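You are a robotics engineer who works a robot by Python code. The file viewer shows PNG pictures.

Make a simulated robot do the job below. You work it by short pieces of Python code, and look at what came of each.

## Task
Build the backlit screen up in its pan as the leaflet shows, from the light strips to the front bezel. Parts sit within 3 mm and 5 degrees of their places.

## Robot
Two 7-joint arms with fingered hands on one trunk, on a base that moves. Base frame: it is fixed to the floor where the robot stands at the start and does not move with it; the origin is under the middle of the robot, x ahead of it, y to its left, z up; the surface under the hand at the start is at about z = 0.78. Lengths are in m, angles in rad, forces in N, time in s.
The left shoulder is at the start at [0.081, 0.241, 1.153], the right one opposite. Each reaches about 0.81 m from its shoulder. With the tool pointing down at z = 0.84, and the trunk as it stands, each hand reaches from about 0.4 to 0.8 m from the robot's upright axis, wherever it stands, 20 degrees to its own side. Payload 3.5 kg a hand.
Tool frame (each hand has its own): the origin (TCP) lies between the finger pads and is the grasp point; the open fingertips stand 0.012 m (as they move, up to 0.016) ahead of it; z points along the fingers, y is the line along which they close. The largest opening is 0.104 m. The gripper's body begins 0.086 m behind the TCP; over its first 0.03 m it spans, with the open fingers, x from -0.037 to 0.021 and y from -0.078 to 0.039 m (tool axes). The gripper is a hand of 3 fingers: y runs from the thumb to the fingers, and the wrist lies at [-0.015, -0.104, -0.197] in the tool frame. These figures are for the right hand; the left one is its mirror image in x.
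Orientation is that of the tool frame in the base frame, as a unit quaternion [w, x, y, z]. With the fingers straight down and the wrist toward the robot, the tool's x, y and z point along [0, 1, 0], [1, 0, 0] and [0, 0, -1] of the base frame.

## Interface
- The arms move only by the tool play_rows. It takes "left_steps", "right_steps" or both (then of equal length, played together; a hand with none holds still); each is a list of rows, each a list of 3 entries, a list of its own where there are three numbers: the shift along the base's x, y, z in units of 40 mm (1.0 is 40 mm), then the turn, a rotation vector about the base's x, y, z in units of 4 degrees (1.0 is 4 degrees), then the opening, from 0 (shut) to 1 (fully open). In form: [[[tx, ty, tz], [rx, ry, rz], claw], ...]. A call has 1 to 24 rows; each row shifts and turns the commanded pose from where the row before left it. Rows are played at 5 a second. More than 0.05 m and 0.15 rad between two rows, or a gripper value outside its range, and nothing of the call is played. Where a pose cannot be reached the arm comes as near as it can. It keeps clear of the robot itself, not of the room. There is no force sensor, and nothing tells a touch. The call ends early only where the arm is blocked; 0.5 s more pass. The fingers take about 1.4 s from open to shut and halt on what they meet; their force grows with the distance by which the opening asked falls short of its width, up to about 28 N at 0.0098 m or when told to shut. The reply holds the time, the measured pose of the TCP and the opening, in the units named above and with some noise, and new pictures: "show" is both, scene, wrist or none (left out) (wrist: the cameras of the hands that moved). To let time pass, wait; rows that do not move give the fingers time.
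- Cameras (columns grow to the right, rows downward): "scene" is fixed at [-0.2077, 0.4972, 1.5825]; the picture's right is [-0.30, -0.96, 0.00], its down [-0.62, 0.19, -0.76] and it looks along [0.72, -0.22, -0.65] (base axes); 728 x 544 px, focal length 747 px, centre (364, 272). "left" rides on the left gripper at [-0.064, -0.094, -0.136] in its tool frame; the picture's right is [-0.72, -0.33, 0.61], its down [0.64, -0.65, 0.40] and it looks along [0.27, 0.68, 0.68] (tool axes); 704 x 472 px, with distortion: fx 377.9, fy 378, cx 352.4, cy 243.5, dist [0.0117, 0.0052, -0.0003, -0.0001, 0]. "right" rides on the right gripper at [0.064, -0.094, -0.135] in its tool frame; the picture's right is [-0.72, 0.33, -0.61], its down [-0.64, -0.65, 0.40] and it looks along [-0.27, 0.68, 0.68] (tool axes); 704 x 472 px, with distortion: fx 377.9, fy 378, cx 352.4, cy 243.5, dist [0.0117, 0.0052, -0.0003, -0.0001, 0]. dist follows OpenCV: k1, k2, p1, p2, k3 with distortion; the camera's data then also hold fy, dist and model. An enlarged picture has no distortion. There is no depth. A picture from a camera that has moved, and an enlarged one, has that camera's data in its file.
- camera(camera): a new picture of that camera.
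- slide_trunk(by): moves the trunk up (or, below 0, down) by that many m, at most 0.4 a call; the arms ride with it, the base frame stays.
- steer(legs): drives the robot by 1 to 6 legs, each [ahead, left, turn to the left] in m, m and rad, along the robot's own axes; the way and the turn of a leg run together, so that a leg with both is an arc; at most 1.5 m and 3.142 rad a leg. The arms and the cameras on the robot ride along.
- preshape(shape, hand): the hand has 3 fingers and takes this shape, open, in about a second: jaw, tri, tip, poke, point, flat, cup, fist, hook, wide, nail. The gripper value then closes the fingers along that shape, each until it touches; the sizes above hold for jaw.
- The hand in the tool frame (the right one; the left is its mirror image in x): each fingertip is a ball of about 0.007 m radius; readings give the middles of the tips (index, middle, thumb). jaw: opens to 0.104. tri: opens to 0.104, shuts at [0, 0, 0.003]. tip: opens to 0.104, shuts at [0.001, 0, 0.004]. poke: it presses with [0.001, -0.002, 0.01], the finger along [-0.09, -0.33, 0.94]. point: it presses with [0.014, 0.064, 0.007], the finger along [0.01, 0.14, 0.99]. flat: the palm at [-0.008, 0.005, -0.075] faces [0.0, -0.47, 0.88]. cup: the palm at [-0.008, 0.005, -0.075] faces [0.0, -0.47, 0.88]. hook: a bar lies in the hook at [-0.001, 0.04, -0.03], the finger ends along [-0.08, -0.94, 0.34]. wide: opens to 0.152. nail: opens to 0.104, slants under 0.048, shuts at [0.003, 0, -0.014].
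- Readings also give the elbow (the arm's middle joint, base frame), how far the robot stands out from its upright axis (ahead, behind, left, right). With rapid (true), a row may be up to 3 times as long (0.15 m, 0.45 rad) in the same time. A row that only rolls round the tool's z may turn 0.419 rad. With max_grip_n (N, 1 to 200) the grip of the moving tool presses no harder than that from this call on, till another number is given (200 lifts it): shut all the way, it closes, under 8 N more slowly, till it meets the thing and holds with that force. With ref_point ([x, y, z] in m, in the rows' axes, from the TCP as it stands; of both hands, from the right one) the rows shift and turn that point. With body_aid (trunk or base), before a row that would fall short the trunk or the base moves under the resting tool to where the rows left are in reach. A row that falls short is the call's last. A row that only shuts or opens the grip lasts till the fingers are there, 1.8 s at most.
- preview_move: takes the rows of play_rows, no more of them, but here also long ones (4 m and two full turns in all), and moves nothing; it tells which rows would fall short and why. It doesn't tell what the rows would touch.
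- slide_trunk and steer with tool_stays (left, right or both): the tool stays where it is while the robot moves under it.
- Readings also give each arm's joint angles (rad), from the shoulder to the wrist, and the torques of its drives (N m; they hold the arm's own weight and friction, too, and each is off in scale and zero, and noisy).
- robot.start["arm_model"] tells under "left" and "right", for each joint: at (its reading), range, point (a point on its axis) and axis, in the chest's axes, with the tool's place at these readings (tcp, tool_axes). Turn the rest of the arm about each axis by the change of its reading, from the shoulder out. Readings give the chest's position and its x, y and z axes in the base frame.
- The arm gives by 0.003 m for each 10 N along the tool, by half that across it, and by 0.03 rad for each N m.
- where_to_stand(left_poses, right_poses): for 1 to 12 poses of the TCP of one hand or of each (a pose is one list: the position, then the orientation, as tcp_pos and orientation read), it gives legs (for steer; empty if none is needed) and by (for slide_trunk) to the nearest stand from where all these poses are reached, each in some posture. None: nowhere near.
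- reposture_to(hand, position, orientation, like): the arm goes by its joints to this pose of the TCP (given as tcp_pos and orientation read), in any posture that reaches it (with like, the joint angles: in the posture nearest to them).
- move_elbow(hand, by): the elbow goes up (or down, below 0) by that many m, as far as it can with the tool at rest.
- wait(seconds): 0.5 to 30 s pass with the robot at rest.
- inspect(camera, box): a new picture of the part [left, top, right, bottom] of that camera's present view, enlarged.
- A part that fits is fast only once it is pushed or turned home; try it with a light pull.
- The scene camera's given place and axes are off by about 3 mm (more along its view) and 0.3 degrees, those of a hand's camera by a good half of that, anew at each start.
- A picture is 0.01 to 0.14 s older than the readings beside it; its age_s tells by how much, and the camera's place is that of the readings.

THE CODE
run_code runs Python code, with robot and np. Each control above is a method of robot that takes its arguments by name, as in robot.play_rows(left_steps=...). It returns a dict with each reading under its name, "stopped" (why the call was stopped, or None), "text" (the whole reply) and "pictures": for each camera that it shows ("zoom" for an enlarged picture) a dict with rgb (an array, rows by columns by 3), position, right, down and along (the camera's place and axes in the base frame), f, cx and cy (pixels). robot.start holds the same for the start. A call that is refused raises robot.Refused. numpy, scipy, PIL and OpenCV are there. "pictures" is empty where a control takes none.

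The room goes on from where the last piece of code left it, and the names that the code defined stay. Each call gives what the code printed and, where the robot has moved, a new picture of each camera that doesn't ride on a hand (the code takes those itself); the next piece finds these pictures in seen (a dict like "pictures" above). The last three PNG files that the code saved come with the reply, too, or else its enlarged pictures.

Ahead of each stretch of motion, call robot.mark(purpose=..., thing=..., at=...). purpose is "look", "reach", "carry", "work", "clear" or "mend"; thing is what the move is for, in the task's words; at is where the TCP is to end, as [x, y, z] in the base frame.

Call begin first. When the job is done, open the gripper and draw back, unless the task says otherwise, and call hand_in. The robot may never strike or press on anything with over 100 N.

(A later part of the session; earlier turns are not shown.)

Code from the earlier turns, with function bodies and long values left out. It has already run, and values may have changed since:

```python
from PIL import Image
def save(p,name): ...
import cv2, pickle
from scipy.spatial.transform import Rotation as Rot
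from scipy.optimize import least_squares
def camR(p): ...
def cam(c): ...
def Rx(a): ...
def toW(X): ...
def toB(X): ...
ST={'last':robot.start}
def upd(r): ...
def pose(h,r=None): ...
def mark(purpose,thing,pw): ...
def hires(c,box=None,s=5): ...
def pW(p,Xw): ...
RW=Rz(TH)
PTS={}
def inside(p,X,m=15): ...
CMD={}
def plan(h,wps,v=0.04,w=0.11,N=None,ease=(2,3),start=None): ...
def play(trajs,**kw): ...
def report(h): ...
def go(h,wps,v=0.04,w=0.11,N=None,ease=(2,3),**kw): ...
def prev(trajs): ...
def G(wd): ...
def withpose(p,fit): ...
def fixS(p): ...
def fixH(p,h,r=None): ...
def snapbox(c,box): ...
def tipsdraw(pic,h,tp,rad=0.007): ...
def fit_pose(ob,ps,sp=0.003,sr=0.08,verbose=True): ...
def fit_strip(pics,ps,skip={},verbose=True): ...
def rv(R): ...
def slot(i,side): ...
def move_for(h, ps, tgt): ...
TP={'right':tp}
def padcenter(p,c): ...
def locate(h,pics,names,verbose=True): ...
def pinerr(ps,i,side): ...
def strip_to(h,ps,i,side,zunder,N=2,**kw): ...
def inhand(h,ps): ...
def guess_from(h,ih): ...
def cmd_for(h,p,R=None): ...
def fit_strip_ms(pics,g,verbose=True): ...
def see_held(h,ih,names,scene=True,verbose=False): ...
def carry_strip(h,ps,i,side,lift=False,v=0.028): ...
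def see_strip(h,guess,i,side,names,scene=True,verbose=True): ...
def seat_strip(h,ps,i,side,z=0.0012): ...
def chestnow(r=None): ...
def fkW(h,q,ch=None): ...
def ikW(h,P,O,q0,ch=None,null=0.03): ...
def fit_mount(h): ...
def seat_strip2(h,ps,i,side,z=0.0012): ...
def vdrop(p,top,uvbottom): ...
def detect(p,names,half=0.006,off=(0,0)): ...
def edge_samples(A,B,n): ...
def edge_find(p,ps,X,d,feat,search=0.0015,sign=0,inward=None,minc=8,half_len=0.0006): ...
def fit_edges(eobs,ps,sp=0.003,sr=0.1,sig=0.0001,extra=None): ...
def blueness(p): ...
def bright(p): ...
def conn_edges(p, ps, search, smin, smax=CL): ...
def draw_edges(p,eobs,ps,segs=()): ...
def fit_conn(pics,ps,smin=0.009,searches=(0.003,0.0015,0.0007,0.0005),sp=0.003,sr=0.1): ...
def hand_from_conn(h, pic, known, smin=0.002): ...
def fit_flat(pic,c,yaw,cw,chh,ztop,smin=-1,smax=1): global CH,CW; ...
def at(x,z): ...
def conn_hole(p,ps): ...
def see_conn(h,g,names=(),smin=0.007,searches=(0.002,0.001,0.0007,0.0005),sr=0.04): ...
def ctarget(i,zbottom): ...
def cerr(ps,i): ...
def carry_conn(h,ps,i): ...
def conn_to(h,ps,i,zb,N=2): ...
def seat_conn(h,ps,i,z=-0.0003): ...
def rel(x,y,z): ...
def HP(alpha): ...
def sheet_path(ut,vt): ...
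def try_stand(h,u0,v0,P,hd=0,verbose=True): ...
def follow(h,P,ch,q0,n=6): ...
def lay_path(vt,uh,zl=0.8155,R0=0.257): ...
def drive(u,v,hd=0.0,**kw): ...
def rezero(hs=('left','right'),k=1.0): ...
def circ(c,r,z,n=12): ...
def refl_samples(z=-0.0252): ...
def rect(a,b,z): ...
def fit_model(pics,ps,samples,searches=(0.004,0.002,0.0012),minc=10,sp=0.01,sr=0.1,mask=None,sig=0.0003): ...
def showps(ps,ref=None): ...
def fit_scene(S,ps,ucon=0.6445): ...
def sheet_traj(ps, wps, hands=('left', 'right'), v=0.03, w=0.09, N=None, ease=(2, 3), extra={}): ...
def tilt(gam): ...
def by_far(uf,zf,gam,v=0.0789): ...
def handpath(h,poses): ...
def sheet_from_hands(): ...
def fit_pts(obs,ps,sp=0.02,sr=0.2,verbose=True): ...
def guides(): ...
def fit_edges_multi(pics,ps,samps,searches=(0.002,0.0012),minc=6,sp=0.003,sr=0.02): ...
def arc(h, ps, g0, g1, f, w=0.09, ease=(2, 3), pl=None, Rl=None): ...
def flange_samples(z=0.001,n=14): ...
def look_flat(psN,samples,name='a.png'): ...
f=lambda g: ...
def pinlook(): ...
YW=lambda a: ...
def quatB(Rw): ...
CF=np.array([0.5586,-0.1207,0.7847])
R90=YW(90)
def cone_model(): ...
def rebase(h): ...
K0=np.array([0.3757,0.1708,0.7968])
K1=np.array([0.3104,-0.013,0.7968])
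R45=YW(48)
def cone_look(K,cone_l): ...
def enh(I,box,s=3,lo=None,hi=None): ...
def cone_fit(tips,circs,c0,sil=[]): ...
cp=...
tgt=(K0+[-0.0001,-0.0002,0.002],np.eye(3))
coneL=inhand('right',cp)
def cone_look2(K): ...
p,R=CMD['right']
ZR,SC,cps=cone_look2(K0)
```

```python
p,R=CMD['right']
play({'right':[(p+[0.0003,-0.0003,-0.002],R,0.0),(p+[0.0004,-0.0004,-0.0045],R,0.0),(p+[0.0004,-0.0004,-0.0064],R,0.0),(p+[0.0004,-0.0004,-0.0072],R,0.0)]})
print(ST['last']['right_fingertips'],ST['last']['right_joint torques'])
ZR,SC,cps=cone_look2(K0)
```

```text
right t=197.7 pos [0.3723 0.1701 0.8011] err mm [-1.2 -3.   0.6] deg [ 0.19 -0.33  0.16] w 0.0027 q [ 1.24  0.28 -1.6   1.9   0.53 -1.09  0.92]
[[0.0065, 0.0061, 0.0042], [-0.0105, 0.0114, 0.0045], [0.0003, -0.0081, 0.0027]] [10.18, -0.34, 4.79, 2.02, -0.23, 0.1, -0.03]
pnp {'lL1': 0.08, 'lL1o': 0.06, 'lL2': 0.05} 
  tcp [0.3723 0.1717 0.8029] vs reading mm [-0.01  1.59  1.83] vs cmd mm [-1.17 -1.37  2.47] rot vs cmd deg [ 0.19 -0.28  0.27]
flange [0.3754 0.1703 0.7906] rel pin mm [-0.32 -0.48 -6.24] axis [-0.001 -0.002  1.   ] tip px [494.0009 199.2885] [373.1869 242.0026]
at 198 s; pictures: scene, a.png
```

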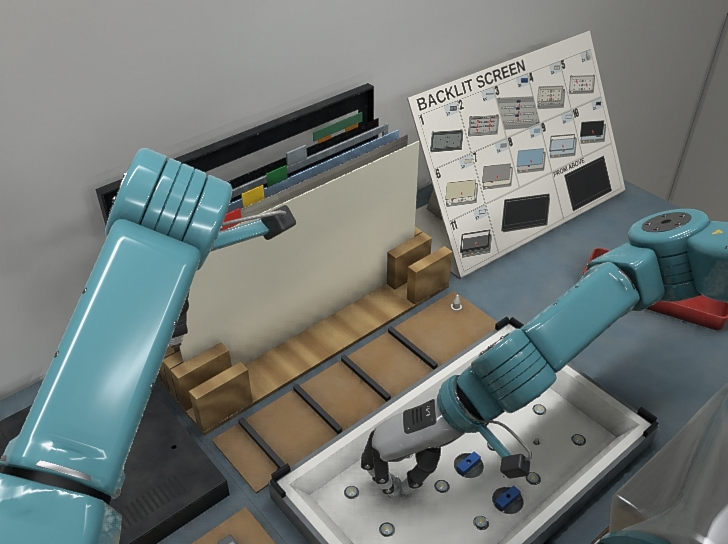

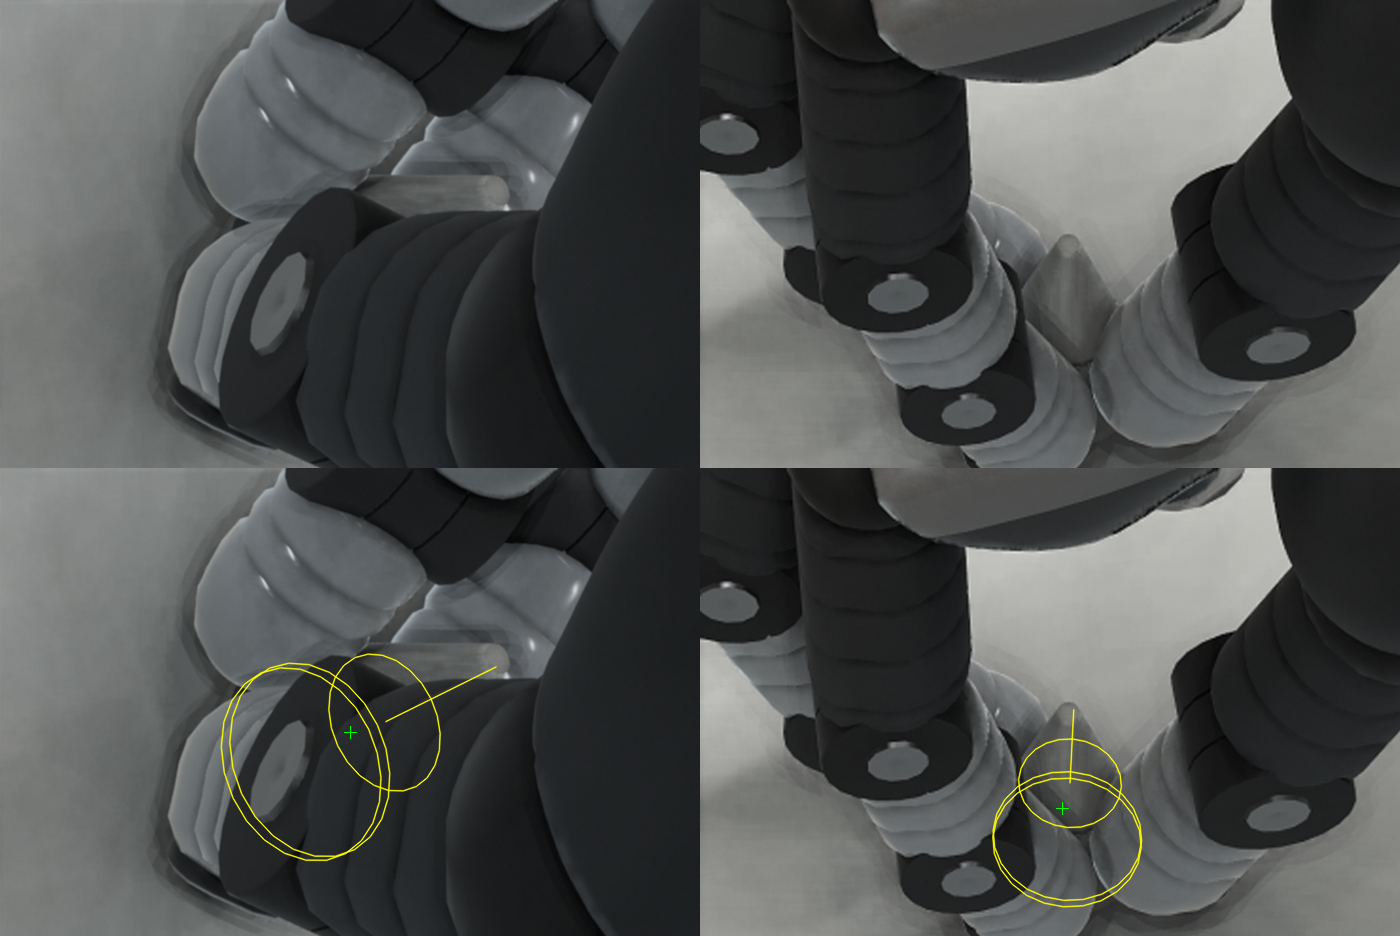

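```python
p,R=CMD['right']
mark('clear','cone',p+[0,0,0.05])
play({'right':[(p+[0,0,0.001],R,G(0.02))]})
ZR,SC,cps=cone_look2(K0)
for X,name in ((ZR,'r'),(SC,'s')):
    print([ (z,np.round(pW(X,[K0[0],K0[1],z+0.0243]),1)) for z in (0.788,0.789,0.790,0.791)])
```

```text
right t=198.4 pos [0.3737 0.1702 0.802 ] err mm [ 0.3 -2.8  0.5] deg [ 0.06 -0.11  0.28] w 0.0065 q [ 1.25  0.28 -1.6   1.89  0.53 -1.09  0.92]
pnp {'lL1': 0.03, 'lL1o': 0.02, 'lL2': 0.03} 
  tcp [0.3739 0.1716 0.8031] vs reading mm [0.12 1.38 1.09] vs cmd mm [ 0.43 -1.45  1.62] rot vs cmd deg [ 0.07 -0.12  0.24]
flange [0.377  0.1702 0.7907] rel pin mm [ 1.25 -0.58 -6.09] axis [0.002 0.    1.   ] tip px [494.0009 199.2885] [363.1807 230.8339]
[(0.788, array([456.2, 204.6])), (0.789, array([464.7, 200.4])), (0.79, array([473.2, 196.1])), (0.791, array([481.7, 191.8]))]
[(0.788, array([366.8, 256.8])), (0.789, array([367. , 251.3])), (0.79, array([367.3, 245.8])), (0.791, array([367.5, 240.3]))]
at 199 s; pictures: scene, a.png
```

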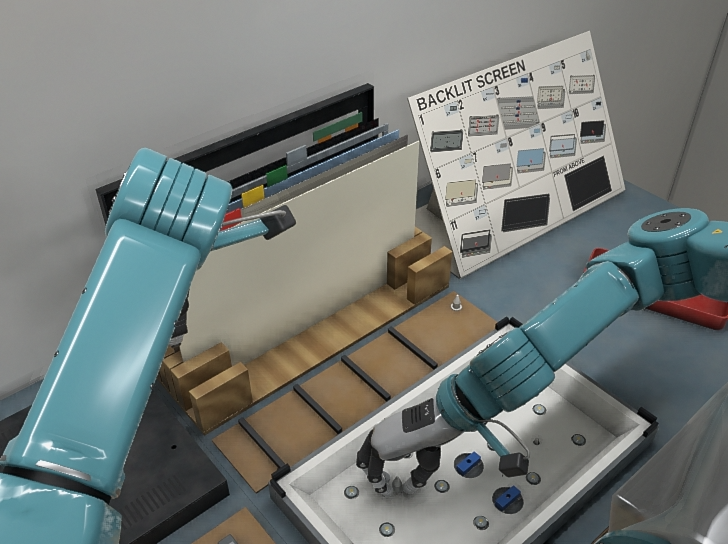

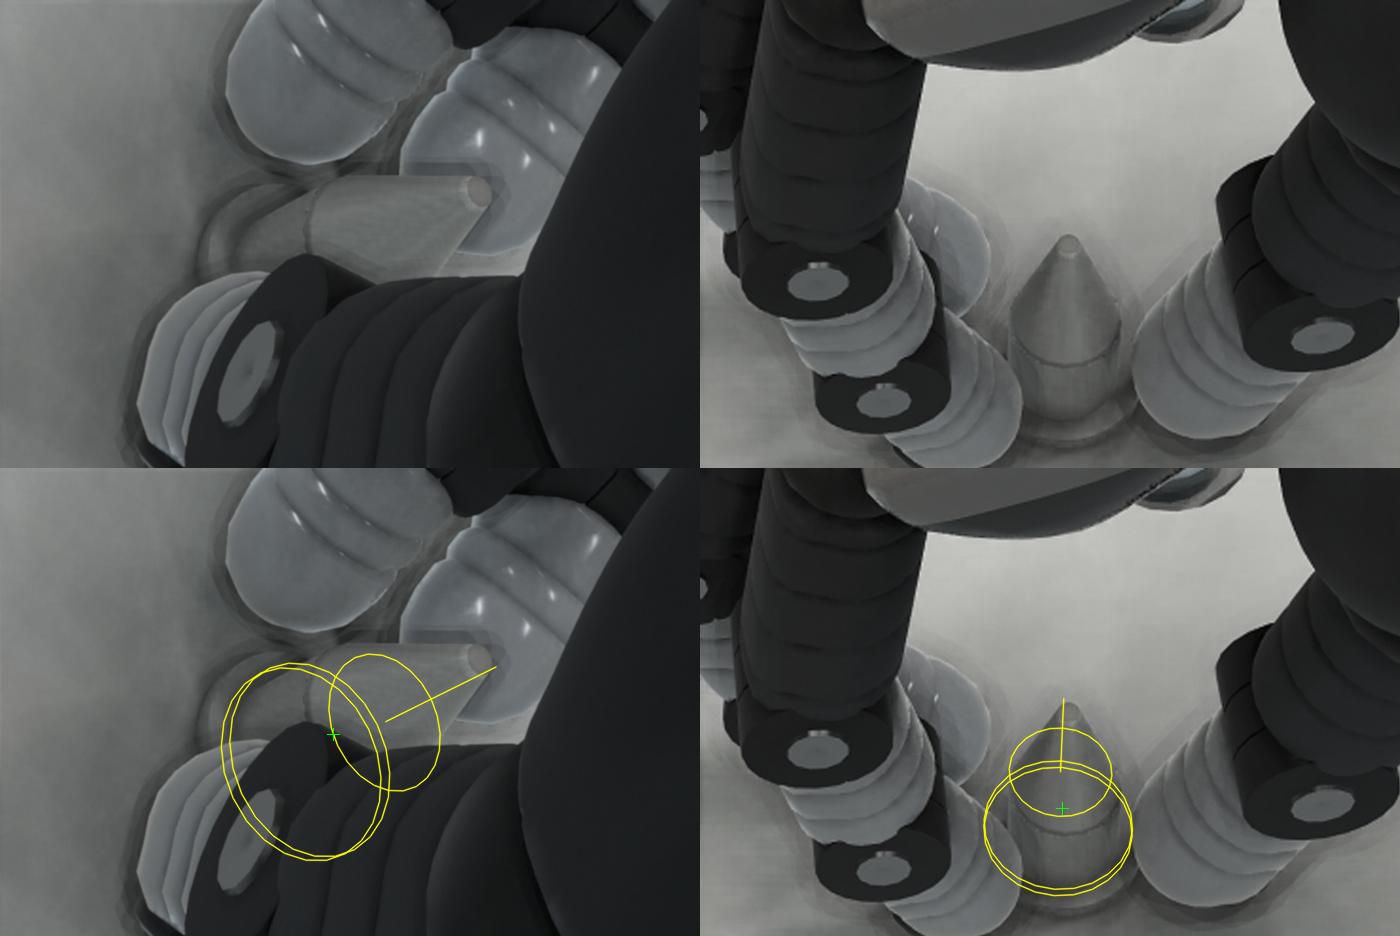

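```python
ZA=hires('right',[0,0,440,472],3); allL=[n for n in PTS if n[0]=='l' and n[1] in 'LR']
tp,pics=locate('right',[ZA],allL); ZA=pics[0]
SA=fixS(hires('scene',[330,420,520,544],6))
def hole_top(pics,c,r,z0=0.789):
    # near-side arcs (occluding top edge) and the two flanks
    X=np.array([c[0],c[1],z0])
    for s in (0.002,0.001):
        eo=[]
        for p in pics:
            d=toW(p['position'])-X; az=np.arctan2(d[1],d[0]); f=bright(p)
            for a in az+np.radians(np.linspace(-88,88,23)):
                o=edge_find(p,(X,np.eye(3)),np.array([r*np.cos(a),r*np.sin(a),0]),np.array([-np.sin(a),np.cos(a),0]),f,search=s,sign=-1,inward=[-np.cos(a),-np.sin(a),0],minc=10,half_len=0.0003)
                if o is not None: eo.append(o+(a,))
        def rs(x): return np.array([(pW(o[0],x[:3]+x[3]*np.array([np.cos(o[6]),np.sin(o[6]),0]))-o[2])@o[3]/o[4] for o in eo])
        q=least_squares(lambda x:np.r_[rs(x)/0.0001,(x[3]-r)/0.0005],np.r_[X,r],x_scale=0.001,loss='cauchy',f_scale=2); X=q.x[:3]; r=q.x[3]
    return np.round(q.x,4),len(eo),np.median(np.abs(rs(q.x)))*1e3
for n in ('lL1','lL1o','lL2','lL2o'):
    if inside(ZA,PTS[n],30): print(n,PTS[n],hole_top([ZA,SA],PTS[n],0.0095))
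Image.fromarray(enh(SC['rgb'],(250,220,490,470),3)).save('b.png'); save(ZA,'a.png')
```

```text
pnp {'lL1': 0.03, 'lL1o': 0.02, 'lL2': 0.03} 
  tcp [0.3738 0.1716 0.8031] vs reading mm [0.09 1.37 1.13] vs cmd mm [ 0.4  -1.46  1.66] rot vs cmd deg [ 0.07 -0.12  0.23]
lL1 [0.3425 0.1266 0.7922] (array([0.3421, 0.1266, 0.7899, 0.0094]), 38, np.float64(0.029964255902703296))
lL1o [0.3427 0.2166 0.7922] (array([0.3422, 0.2166, 0.7899, 0.0094]), 46, np.float64(0.03894971683737816))
lL2 [0.4084 0.1259 0.7922] (array([0.4069, 0.1266, 0.7902, 0.0095]), 32, np.float64(0.041730992509174114))
lL2o [0.4082 0.2158 0.7922] (array([0.4072, 0.2164, 0.7899, 0.0094]), 36, np.float64(0.041133986665754824))
at 199 s; pictures: b.png, a.png
```

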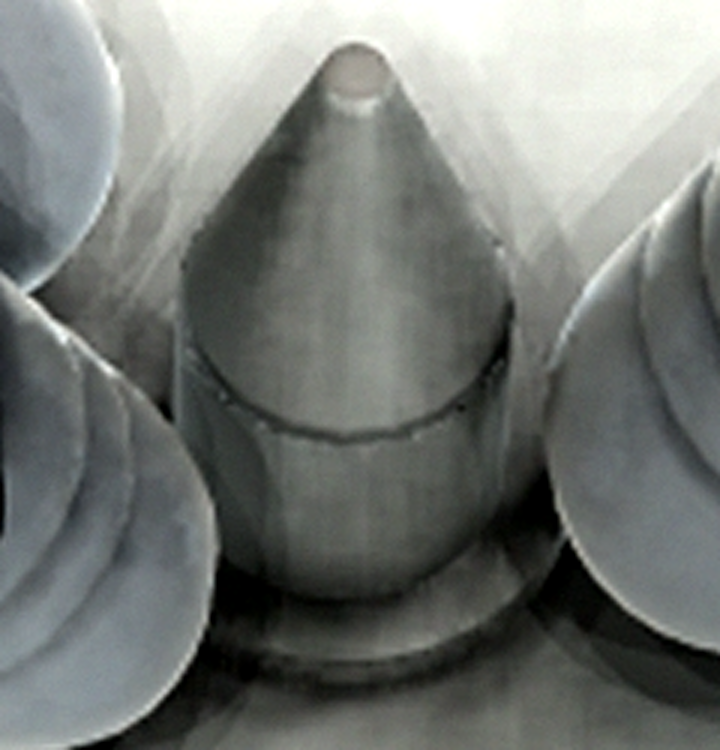

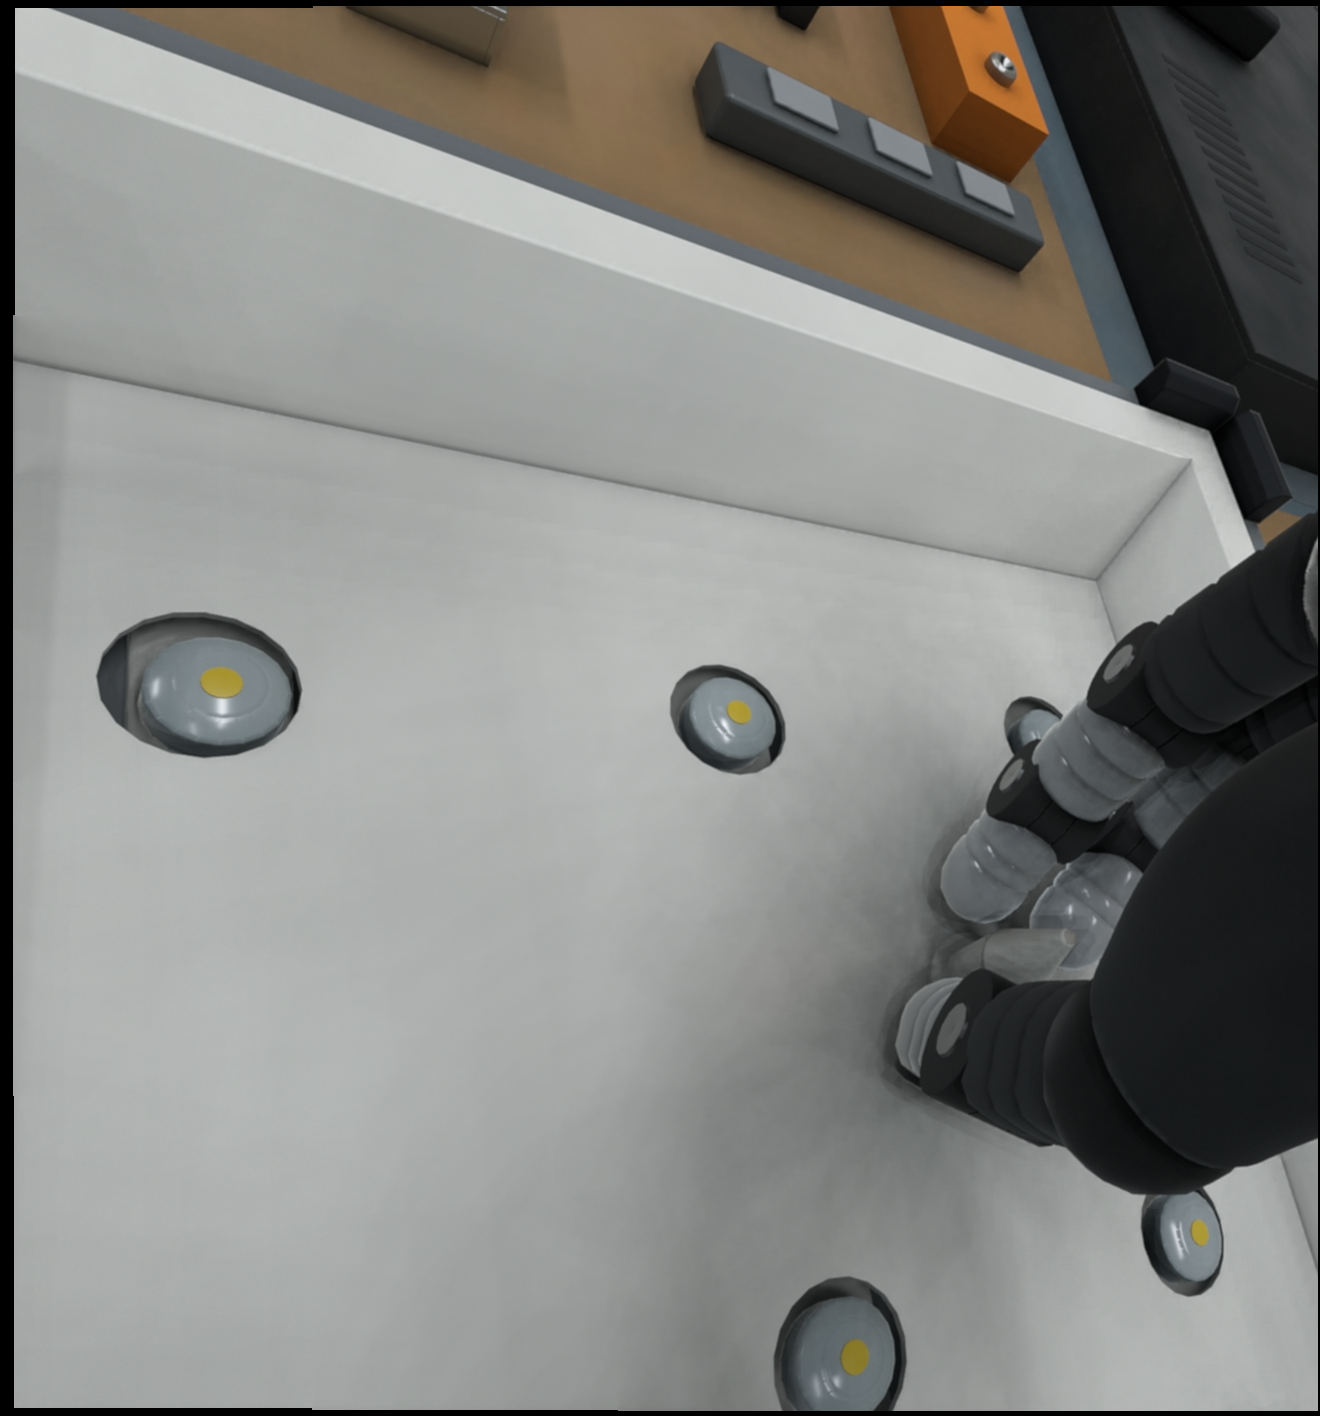

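```python
rebase('right')
offC=np.array([-0.0035,0.002,0]); tcp=CF+[0,0,0.0133]-R90@offC; print(tcp)
p,R=CMD['right']
mark('reach','cone',tcp)
tr=plan('right',[(p+[0,0,0.03],R,G(0.022),0.008),(p+[0.005,-0.01,0.065],R45,G(0.022),0.03),(tcp+[-0.03,0.03,0.075],R90,G(0.022),0.03),(tcp+[-0.001,-0.001,0.028],R90,G(0.022))],v=0.035,ease=(3,4))
o=prev({'right':tr}); print(len(tr))
if 'every row' in o['text']:
    play({'right':tr},max_grip_n=200)
    ZA=hires('right',[0,0,380,200],4)
    tp,pics=locate('right',[ZA],['lR0o','lR1o','lR2o','lR1','lR2','lL2','lL2o']); cf=(pics[0]['position'],np.array([pics[0]['right'],pics[0]['down'],pics[0]['along']]))
    ZR=withpose(snapbox('right',[250,250,420,400]),cf)
    I=draw_edges(ZR,[],(CF,np.eye(3)),cone_model()); Image.fromarray(tipsdraw(dict(ZR,rgb=I),'right',TP['right'])).save('a.png')
    Image.fromarray(np.hstack([snapbox('scene',[425,255,505,315])['rgb'],snapbox('scene',[365,455,435,508])['rgb'][:544]][:1]+[cv2.resize(np.array(snapbox('scene',[365,455,435,508])['rgb']),(728,544))])).save('b.png')
```

```text
[ 0.5551 -0.1227  0.798 ]
every row is in reach
right fingertips at the last pose, as now bent (base frame): [[0.547, 0.112, 0.821], [0.562, 0.121, 0.821], [0.564, 0.088, 0.822]]
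16
right t=202.1 pos [ 0.5514 -0.1247  0.8236] err mm [-2.7 -1.  -2.4] deg [-0.07  0.25  0.12] w 0.0229 q [ 1.4   0.53 -1.3   0.83  1.94 -1.3  -1.43]
Traceback (most recent call last):
  File "code165", line 10, in <module>
    tp,pics=locate('right',[ZA],['lR0o','lR1o','lR2o','lR1','lR2','lL2','lL2o']); cf=(pics[0]['position'],np.array([pics[0]['right'],pics[0]['down'],pics[0]['along']]))
            ~~~~~~^^^^^^^^^^^^^^^^^^^^^^^^^^^^^^^^^^^^^^^^^^^^^^^^^^^^^^^^^^^^^^
  File "code37", line 9, in locate
    tp,cf=pnp(pics,h,dets,verbose=verbose and it==1); pics=[withpose(p,cf) for p in pics]
          ~~~^^^^^^^^^^^^^^^^^^^^^^^^^^^^^^^^^^^^^^^
  File "code29", line 13, in pnp
    X=toB(np.array([o[0] for o in obs])); U=np.array([o[1] for o in obs])
  File "code7", line 8, in toB
    def toB(X): return np.asarray(X,float)@RW.T
                       ~~~~~~~~~~~~~~~~~~~^~~~~
ValueError: matmul: Input operand 1 has a mismatch in its core dimension 0, with gufunc signature (n?,k),(k,m?)->(n?,m?) (size 3 is different from 0)
at 202 s; pictures: scene, 946_zoom.png, 947_zoom.png, 948_zoom.png
```

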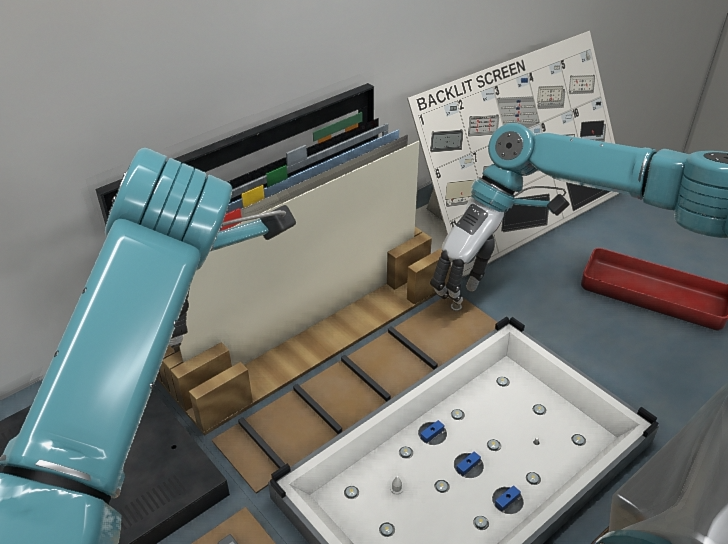

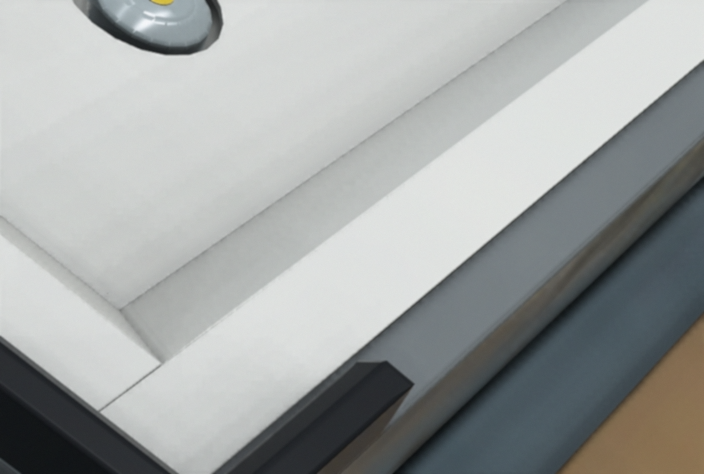

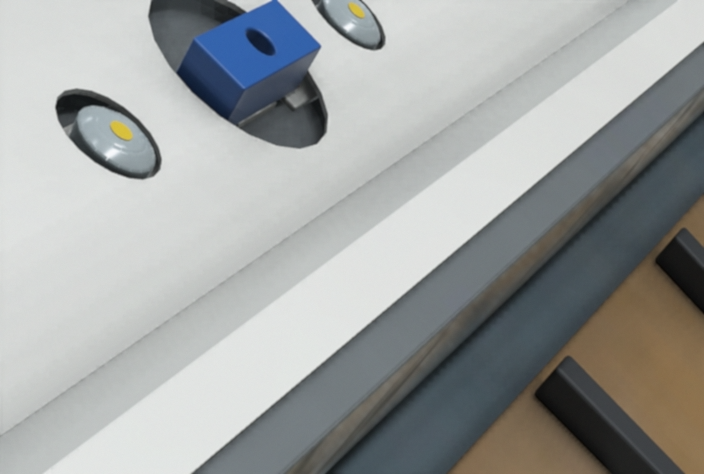

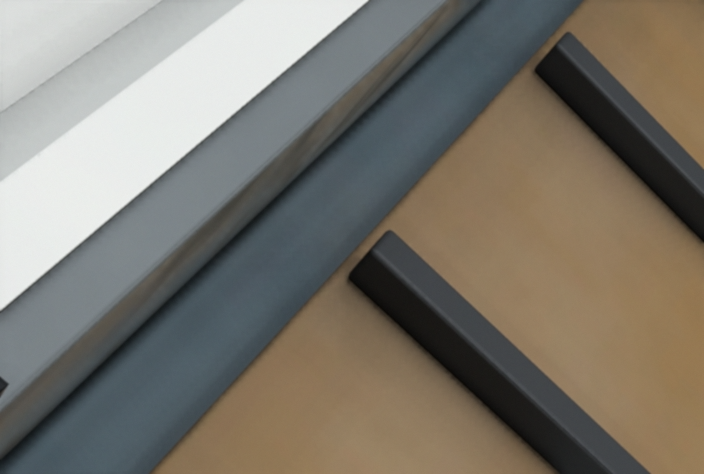

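```python
tp=pose('right'); TP['right']=(tp[0]+[0.0005,0.0028,0.0006],tp[1])
def camfrom(h,pic,tp):
    mp,mR=ST['mount'][h]; return withpose(pic,(toB(tp[0]+tp[1]@mp),mR@(RW@tp[1]).T))
ZR=camfrom('right',snapbox('right',[250,270,400,400]),TP['right'])
I=draw_edges(ZR,[],(CF,np.eye(3)),cone_model()); Image.fromarray(tipsdraw(dict(ZR,rgb=I),'right',TP['right'])).save('a.png')
ZA=camfrom('right',hires('right',[100,0,380,200],4),TP['right']); I=np.array(ZA['rgb']).copy()
for n in allL:
    uv=pW(ZA,PTS[n]); cv2.drawMarker(I,(int(uv[0]),int(uv[1])),(255,0,0),cv2.MARKER_CROSS,13,1)
Image.fromarray(I).save('b.png')
```

```text
at 202 s; pictures: a.png, b.png
```

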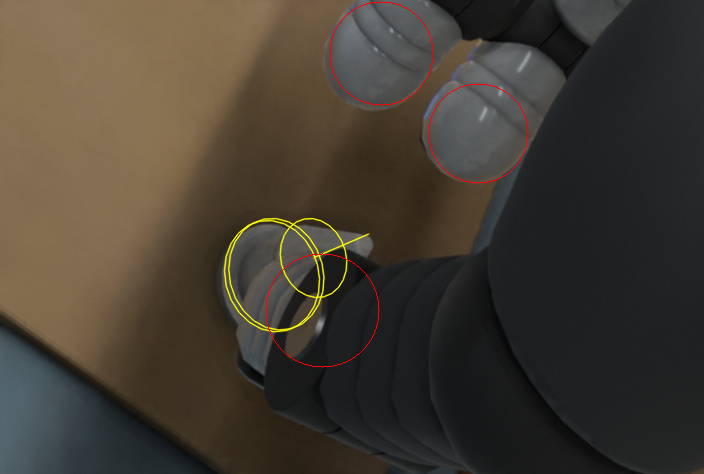

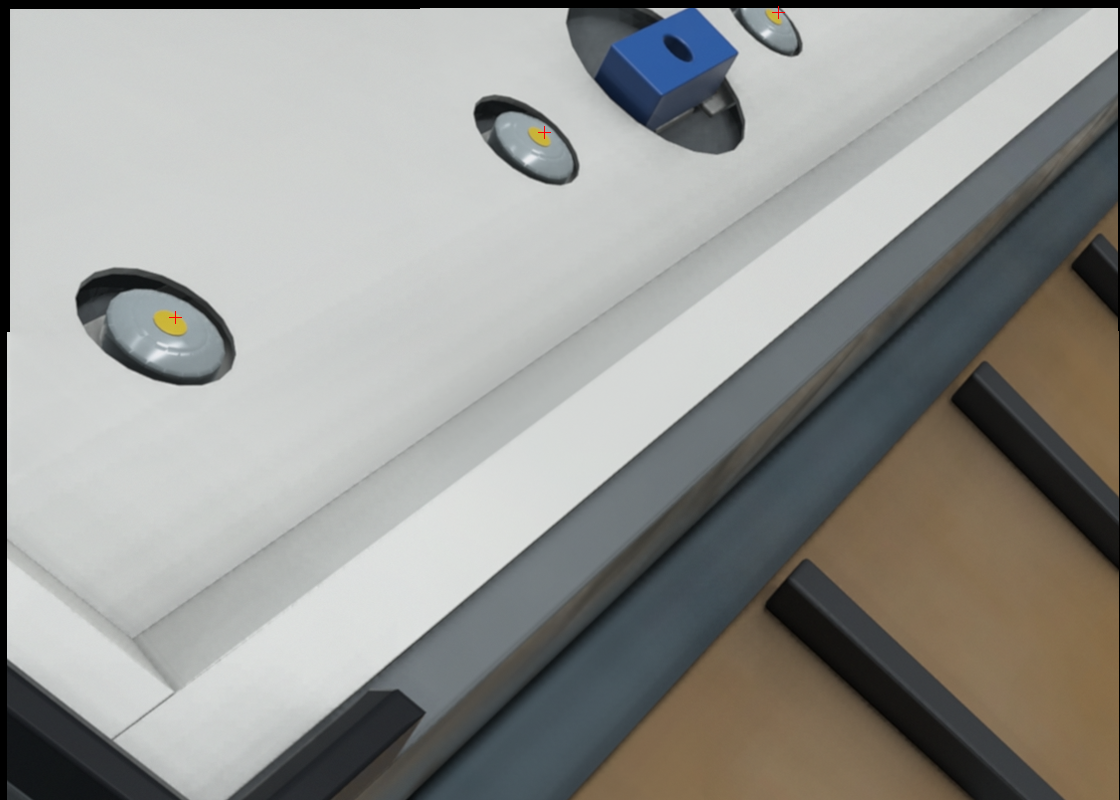

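```python
def solve_t(h,obs,tp,sp=0.002):
    def rs(x):
        out=[]
        for pic,X,uv in obs:
            q=camfrom(h,pic,(tp[0]+x,tp[1])); k=q['f']/(camR(q)[2]@(toB(X)-q['position'])); out+=list((pW(q,X)-uv)/k)
        return np.array(out)
    s=least_squares(lambda x:np.r_[rs(x)/0.0003,x/sp],np.zeros(3),x_scale=0.001); print('shift mm',np.round(s.x*1e3,2),'res',np.round(rs(s.x)*1e3,2)); return (tp[0]+s.x,tp[1])
TP['right']=solve_t('right',[(ZA,PTS['lR2o'],(171,322)),(ZA,PTS['lR2'],(540,136)),(ZR,CF+[0,0,0.0245],(364,244))],TP['right']); print(TP['right'][0],CMD['right'][0])
rebase('right')
go('right',[(tcp+[0,0,0.012],R90,G(0.021),0.004),(tcp+[0,0,0.0002],R90,G(0.019))],v=0.012,ease=(1,2))
play({'right':[(CMD['right'][0],R90,0.0)]},max_grip_n=6)
print(ST['last']['right_fingertips'])
ZR=fixH(snapbox('right',[280,270,400,380]),'right'); save(ZR,'a.png')
SC=fixS(snapbox('scene',[420,265,490,318])); save(SC,'b.png')
```

```text
shift mm [-0.19  1.3   0.14] res [-0.26  0.18  0.1  -0.01  0.16 -0.19]
[ 0.5517 -0.1206  0.8243] [ 0.5541 -0.1237  0.826 ]
right t=203.2 pos [ 0.5565 -0.1277  0.7987] err mm [ 1.4 -5.   0.5] deg [ 0.31 -0.18 -0.33] w 0.0202 q [ 1.36  0.48 -1.28  0.71  1.93 -1.29 -1.52]
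right t=204.7 pos [ 0.5564 -0.1278  0.7989] err mm [ 1.3 -5.1  0.7] deg [ 0.31 -0.18 -0.33] w 0.0029 q [ 1.36  0.48 -1.28  0.72  1.93 -1.28 -1.51]
[[0.0067, 0.007, 0.0033], [-0.0108, 0.0095, 0.0035], [0.001, -0.0106, 0.0031]]
at 205 s; pictures: scene, a.png, b.png
```

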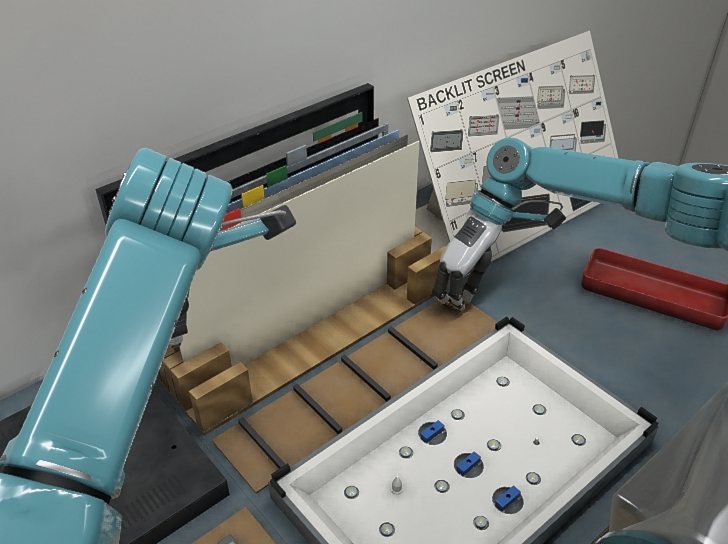

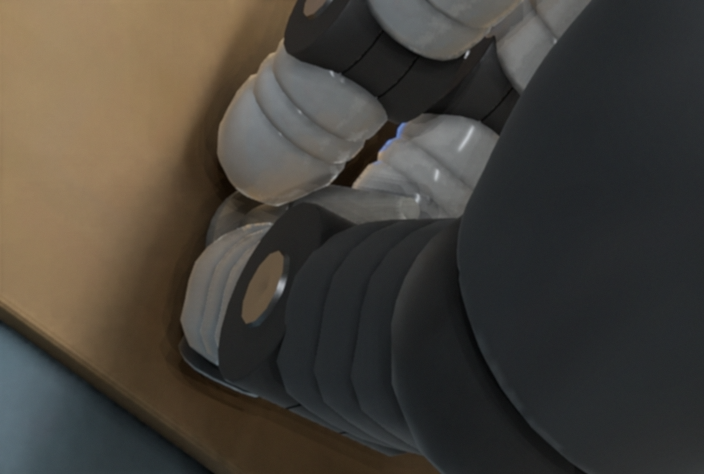

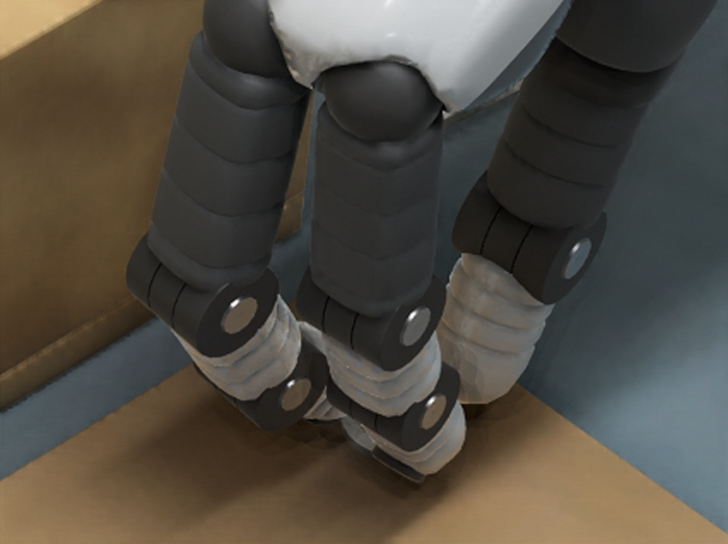

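```python
R60=YW(62); cone_l=np.array([-0.003,0.0003,0.0142])
hov=K1+[0,0,0.005]-R60@cone_l
mark('carry','cone',hov-[0,0,0.012])
p0=CMD['right'][0]
go('right',[(p0+[0,0,0.012],R90,0.0)],v=0.006,ease=(1,1))
Z2=snapbox('right',[280,270,400,380]); Image.fromarray(np.hstack([ZR['rgb'],Z2['rgb']])).save('a.png'); print(ST['last']['right_fingertips'])
p0=CMD['right'][0]
tr=plan('right',[(p0+[-0.012,0.003,0.06],R90,0.0,0.035),(hov+[0.02,-0.01,0.05],R60,0.0,0.03),(hov,R60,0.0)],v=0.03,ease=(3,4))
o=prev({'right':tr}); print(len(tr))
```

```text
right t=205.8 pos [ 0.5563 -0.1268  0.8115] err mm [ 1.2 -4.1  1.3] deg [ 0.2  -0.16 -0.33] w 0.0025 q [ 1.4   0.51 -1.34  0.76  1.98 -1.27 -1.49]
[[0.0067, 0.007, 0.0033], [-0.0108, 0.0095, 0.0035], [0.001, -0.0106, 0.0031]]
every row is in reach
right fingertips at the last pose, as now bent (base frame): [[0.285, 0.113, 0.813], [0.303, 0.114, 0.813], [0.289, 0.095, 0.814]]
15
at 206 s; pictures: scene, a.png
```

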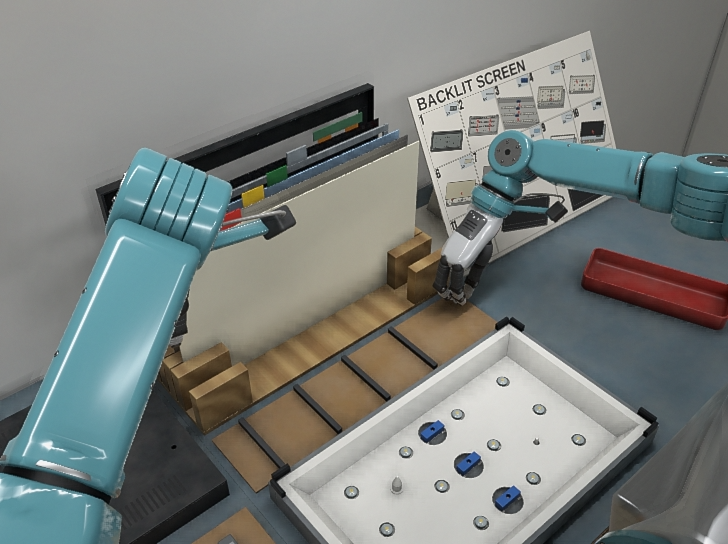

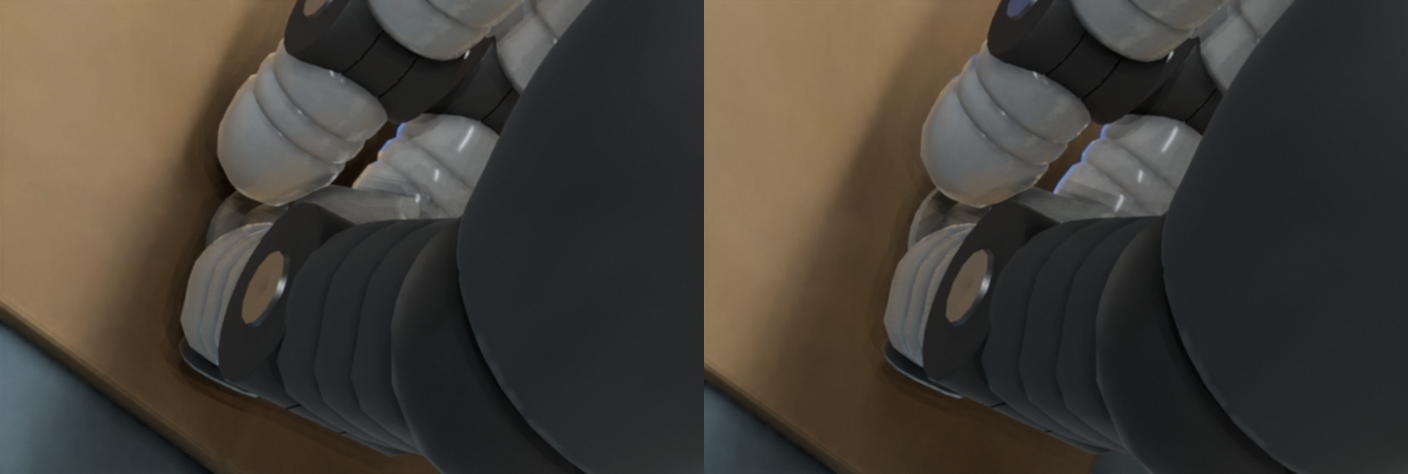

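```python
Za=snapbox('right',[305,295,375,342]); upd(robot.wait(seconds=1.0)); Zb=snapbox('right',[305,295,375,342])
Image.fromarray(np.hstack([enh(Za['rgb'],(0,0,700,468),1),enh(Zb['rgb'],(0,0,700,468),1)])).save('a.png'); print(ST['last']['right_fingertips'])
```

```text
[[0.0067, 0.007, 0.0033], [-0.0108, 0.0095, 0.0035], [0.001, -0.0106, 0.0031]]
at 207 s; pictures: scene, a.png
```

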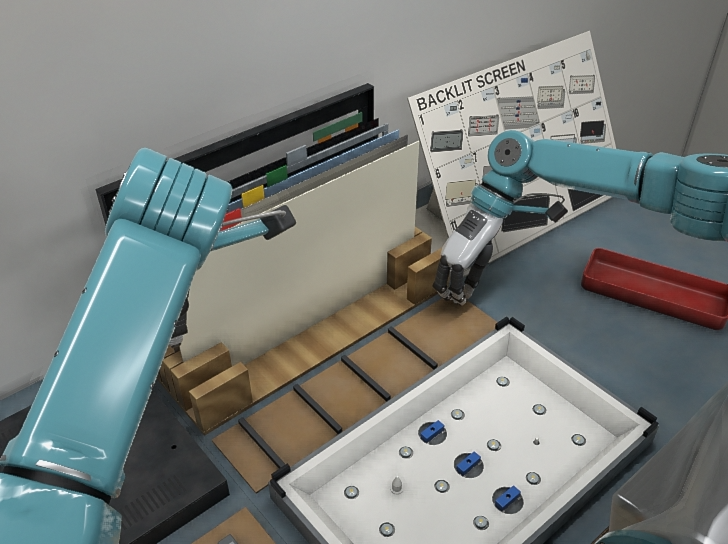

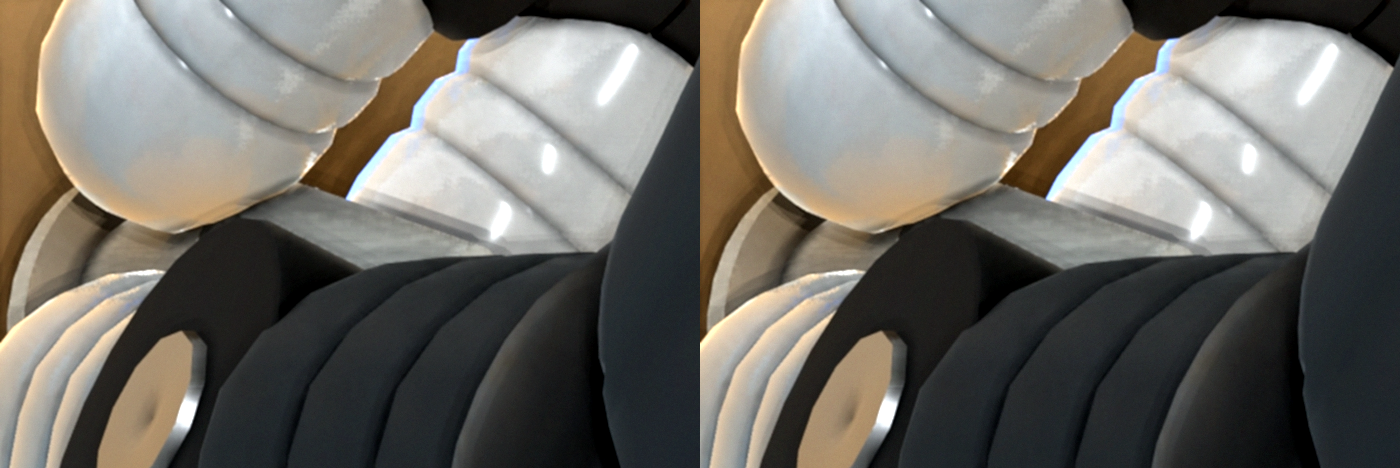

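```python
Rt=YW(45)@Rx(np.radians(7))
print('hand top leans',-Rt[:,2],'tool y',Rt[:,1])
if (-Rt[:,2])@YW(45)[:,1]<0: Rt=YW(45)@Rx(np.radians(-7))
print('hand top leans',-Rt[:,2])
cone_l=np.array([-0.003,0.0015,0.0142]); hov=K1+[0,0,0.006]-Rt@cone_l
tr=plan('right',[(p0+[-0.012,0.003,0.06],R90,0.0,0.035),(hov+[0.025,-0.01,0.05],Rt,0.0,0.03),(hov,Rt,0.0)],v=0.03,ease=(3,4))
o=prev({'right':tr}); print(len(tr))
coneL=(cone_l,Rt.T)
if 'every row' in o['text']:
    play({'right':tr}); print(ST['last']['right_fingertips'])
    ZR,SC,cps=cone_look2(K1)
    Image.fromarray(enh(ZR['rgb'],(140,140,540,340),3)).save('b.png'); Image.fromarray(enh(SC['rgb'],(240,120,500,440),3)).save('c.png')
```

```text
hand top leans [0.0862 0.0862 0.9925] tool y [ 0.7018  0.7018 -0.1219]
hand top leans [0.0862 0.0862 0.9925]
every row is in reach
right fingertips at the last pose, as now bent (base frame): [[0.288, 0.115, 0.813], [0.305, 0.111, 0.813], [0.286, 0.097, 0.816]]
15
right t=210.2 pos [ 0.3102 -0.017   0.8183] err mm [ 1.8 -6.3  1.2] deg [-0.01 -0.21  0.01] w 0.0041 q [ 1.27  0.87 -1.61  2.38  0.68 -1.15  0.84]
[[0.0057, 0.0065, 0.0043], [-0.0108, 0.0095, 0.0035], [0.0003, -0.0101, 0.002]]
pnp {'lR0': 0.06, 'lR1': 0.02, 'lL0': 0.04, 'lR0o': 0.04, 'lL1': 0.03, 'lR1o': 0.04, 'lL2': 0.03, 'lL2o': 0.06} 
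  tcp [ 0.311  -0.0155  0.8187] vs reading mm [0.73 1.51 0.44] vs cmd mm [ 2.53 -4.76  1.66] rot vs cmd deg [-0.08 -0.26 -0.01]
flange [ 0.313  -0.0178  0.8045] rel pin mm [ 2.59 -4.78  7.67] axis [-0.005  0.001  1.   ] tip px [461.9994 237.4581] [404.6805 131.7448]
at 210 s; pictures: scene, a.png, b.png, c.png
```

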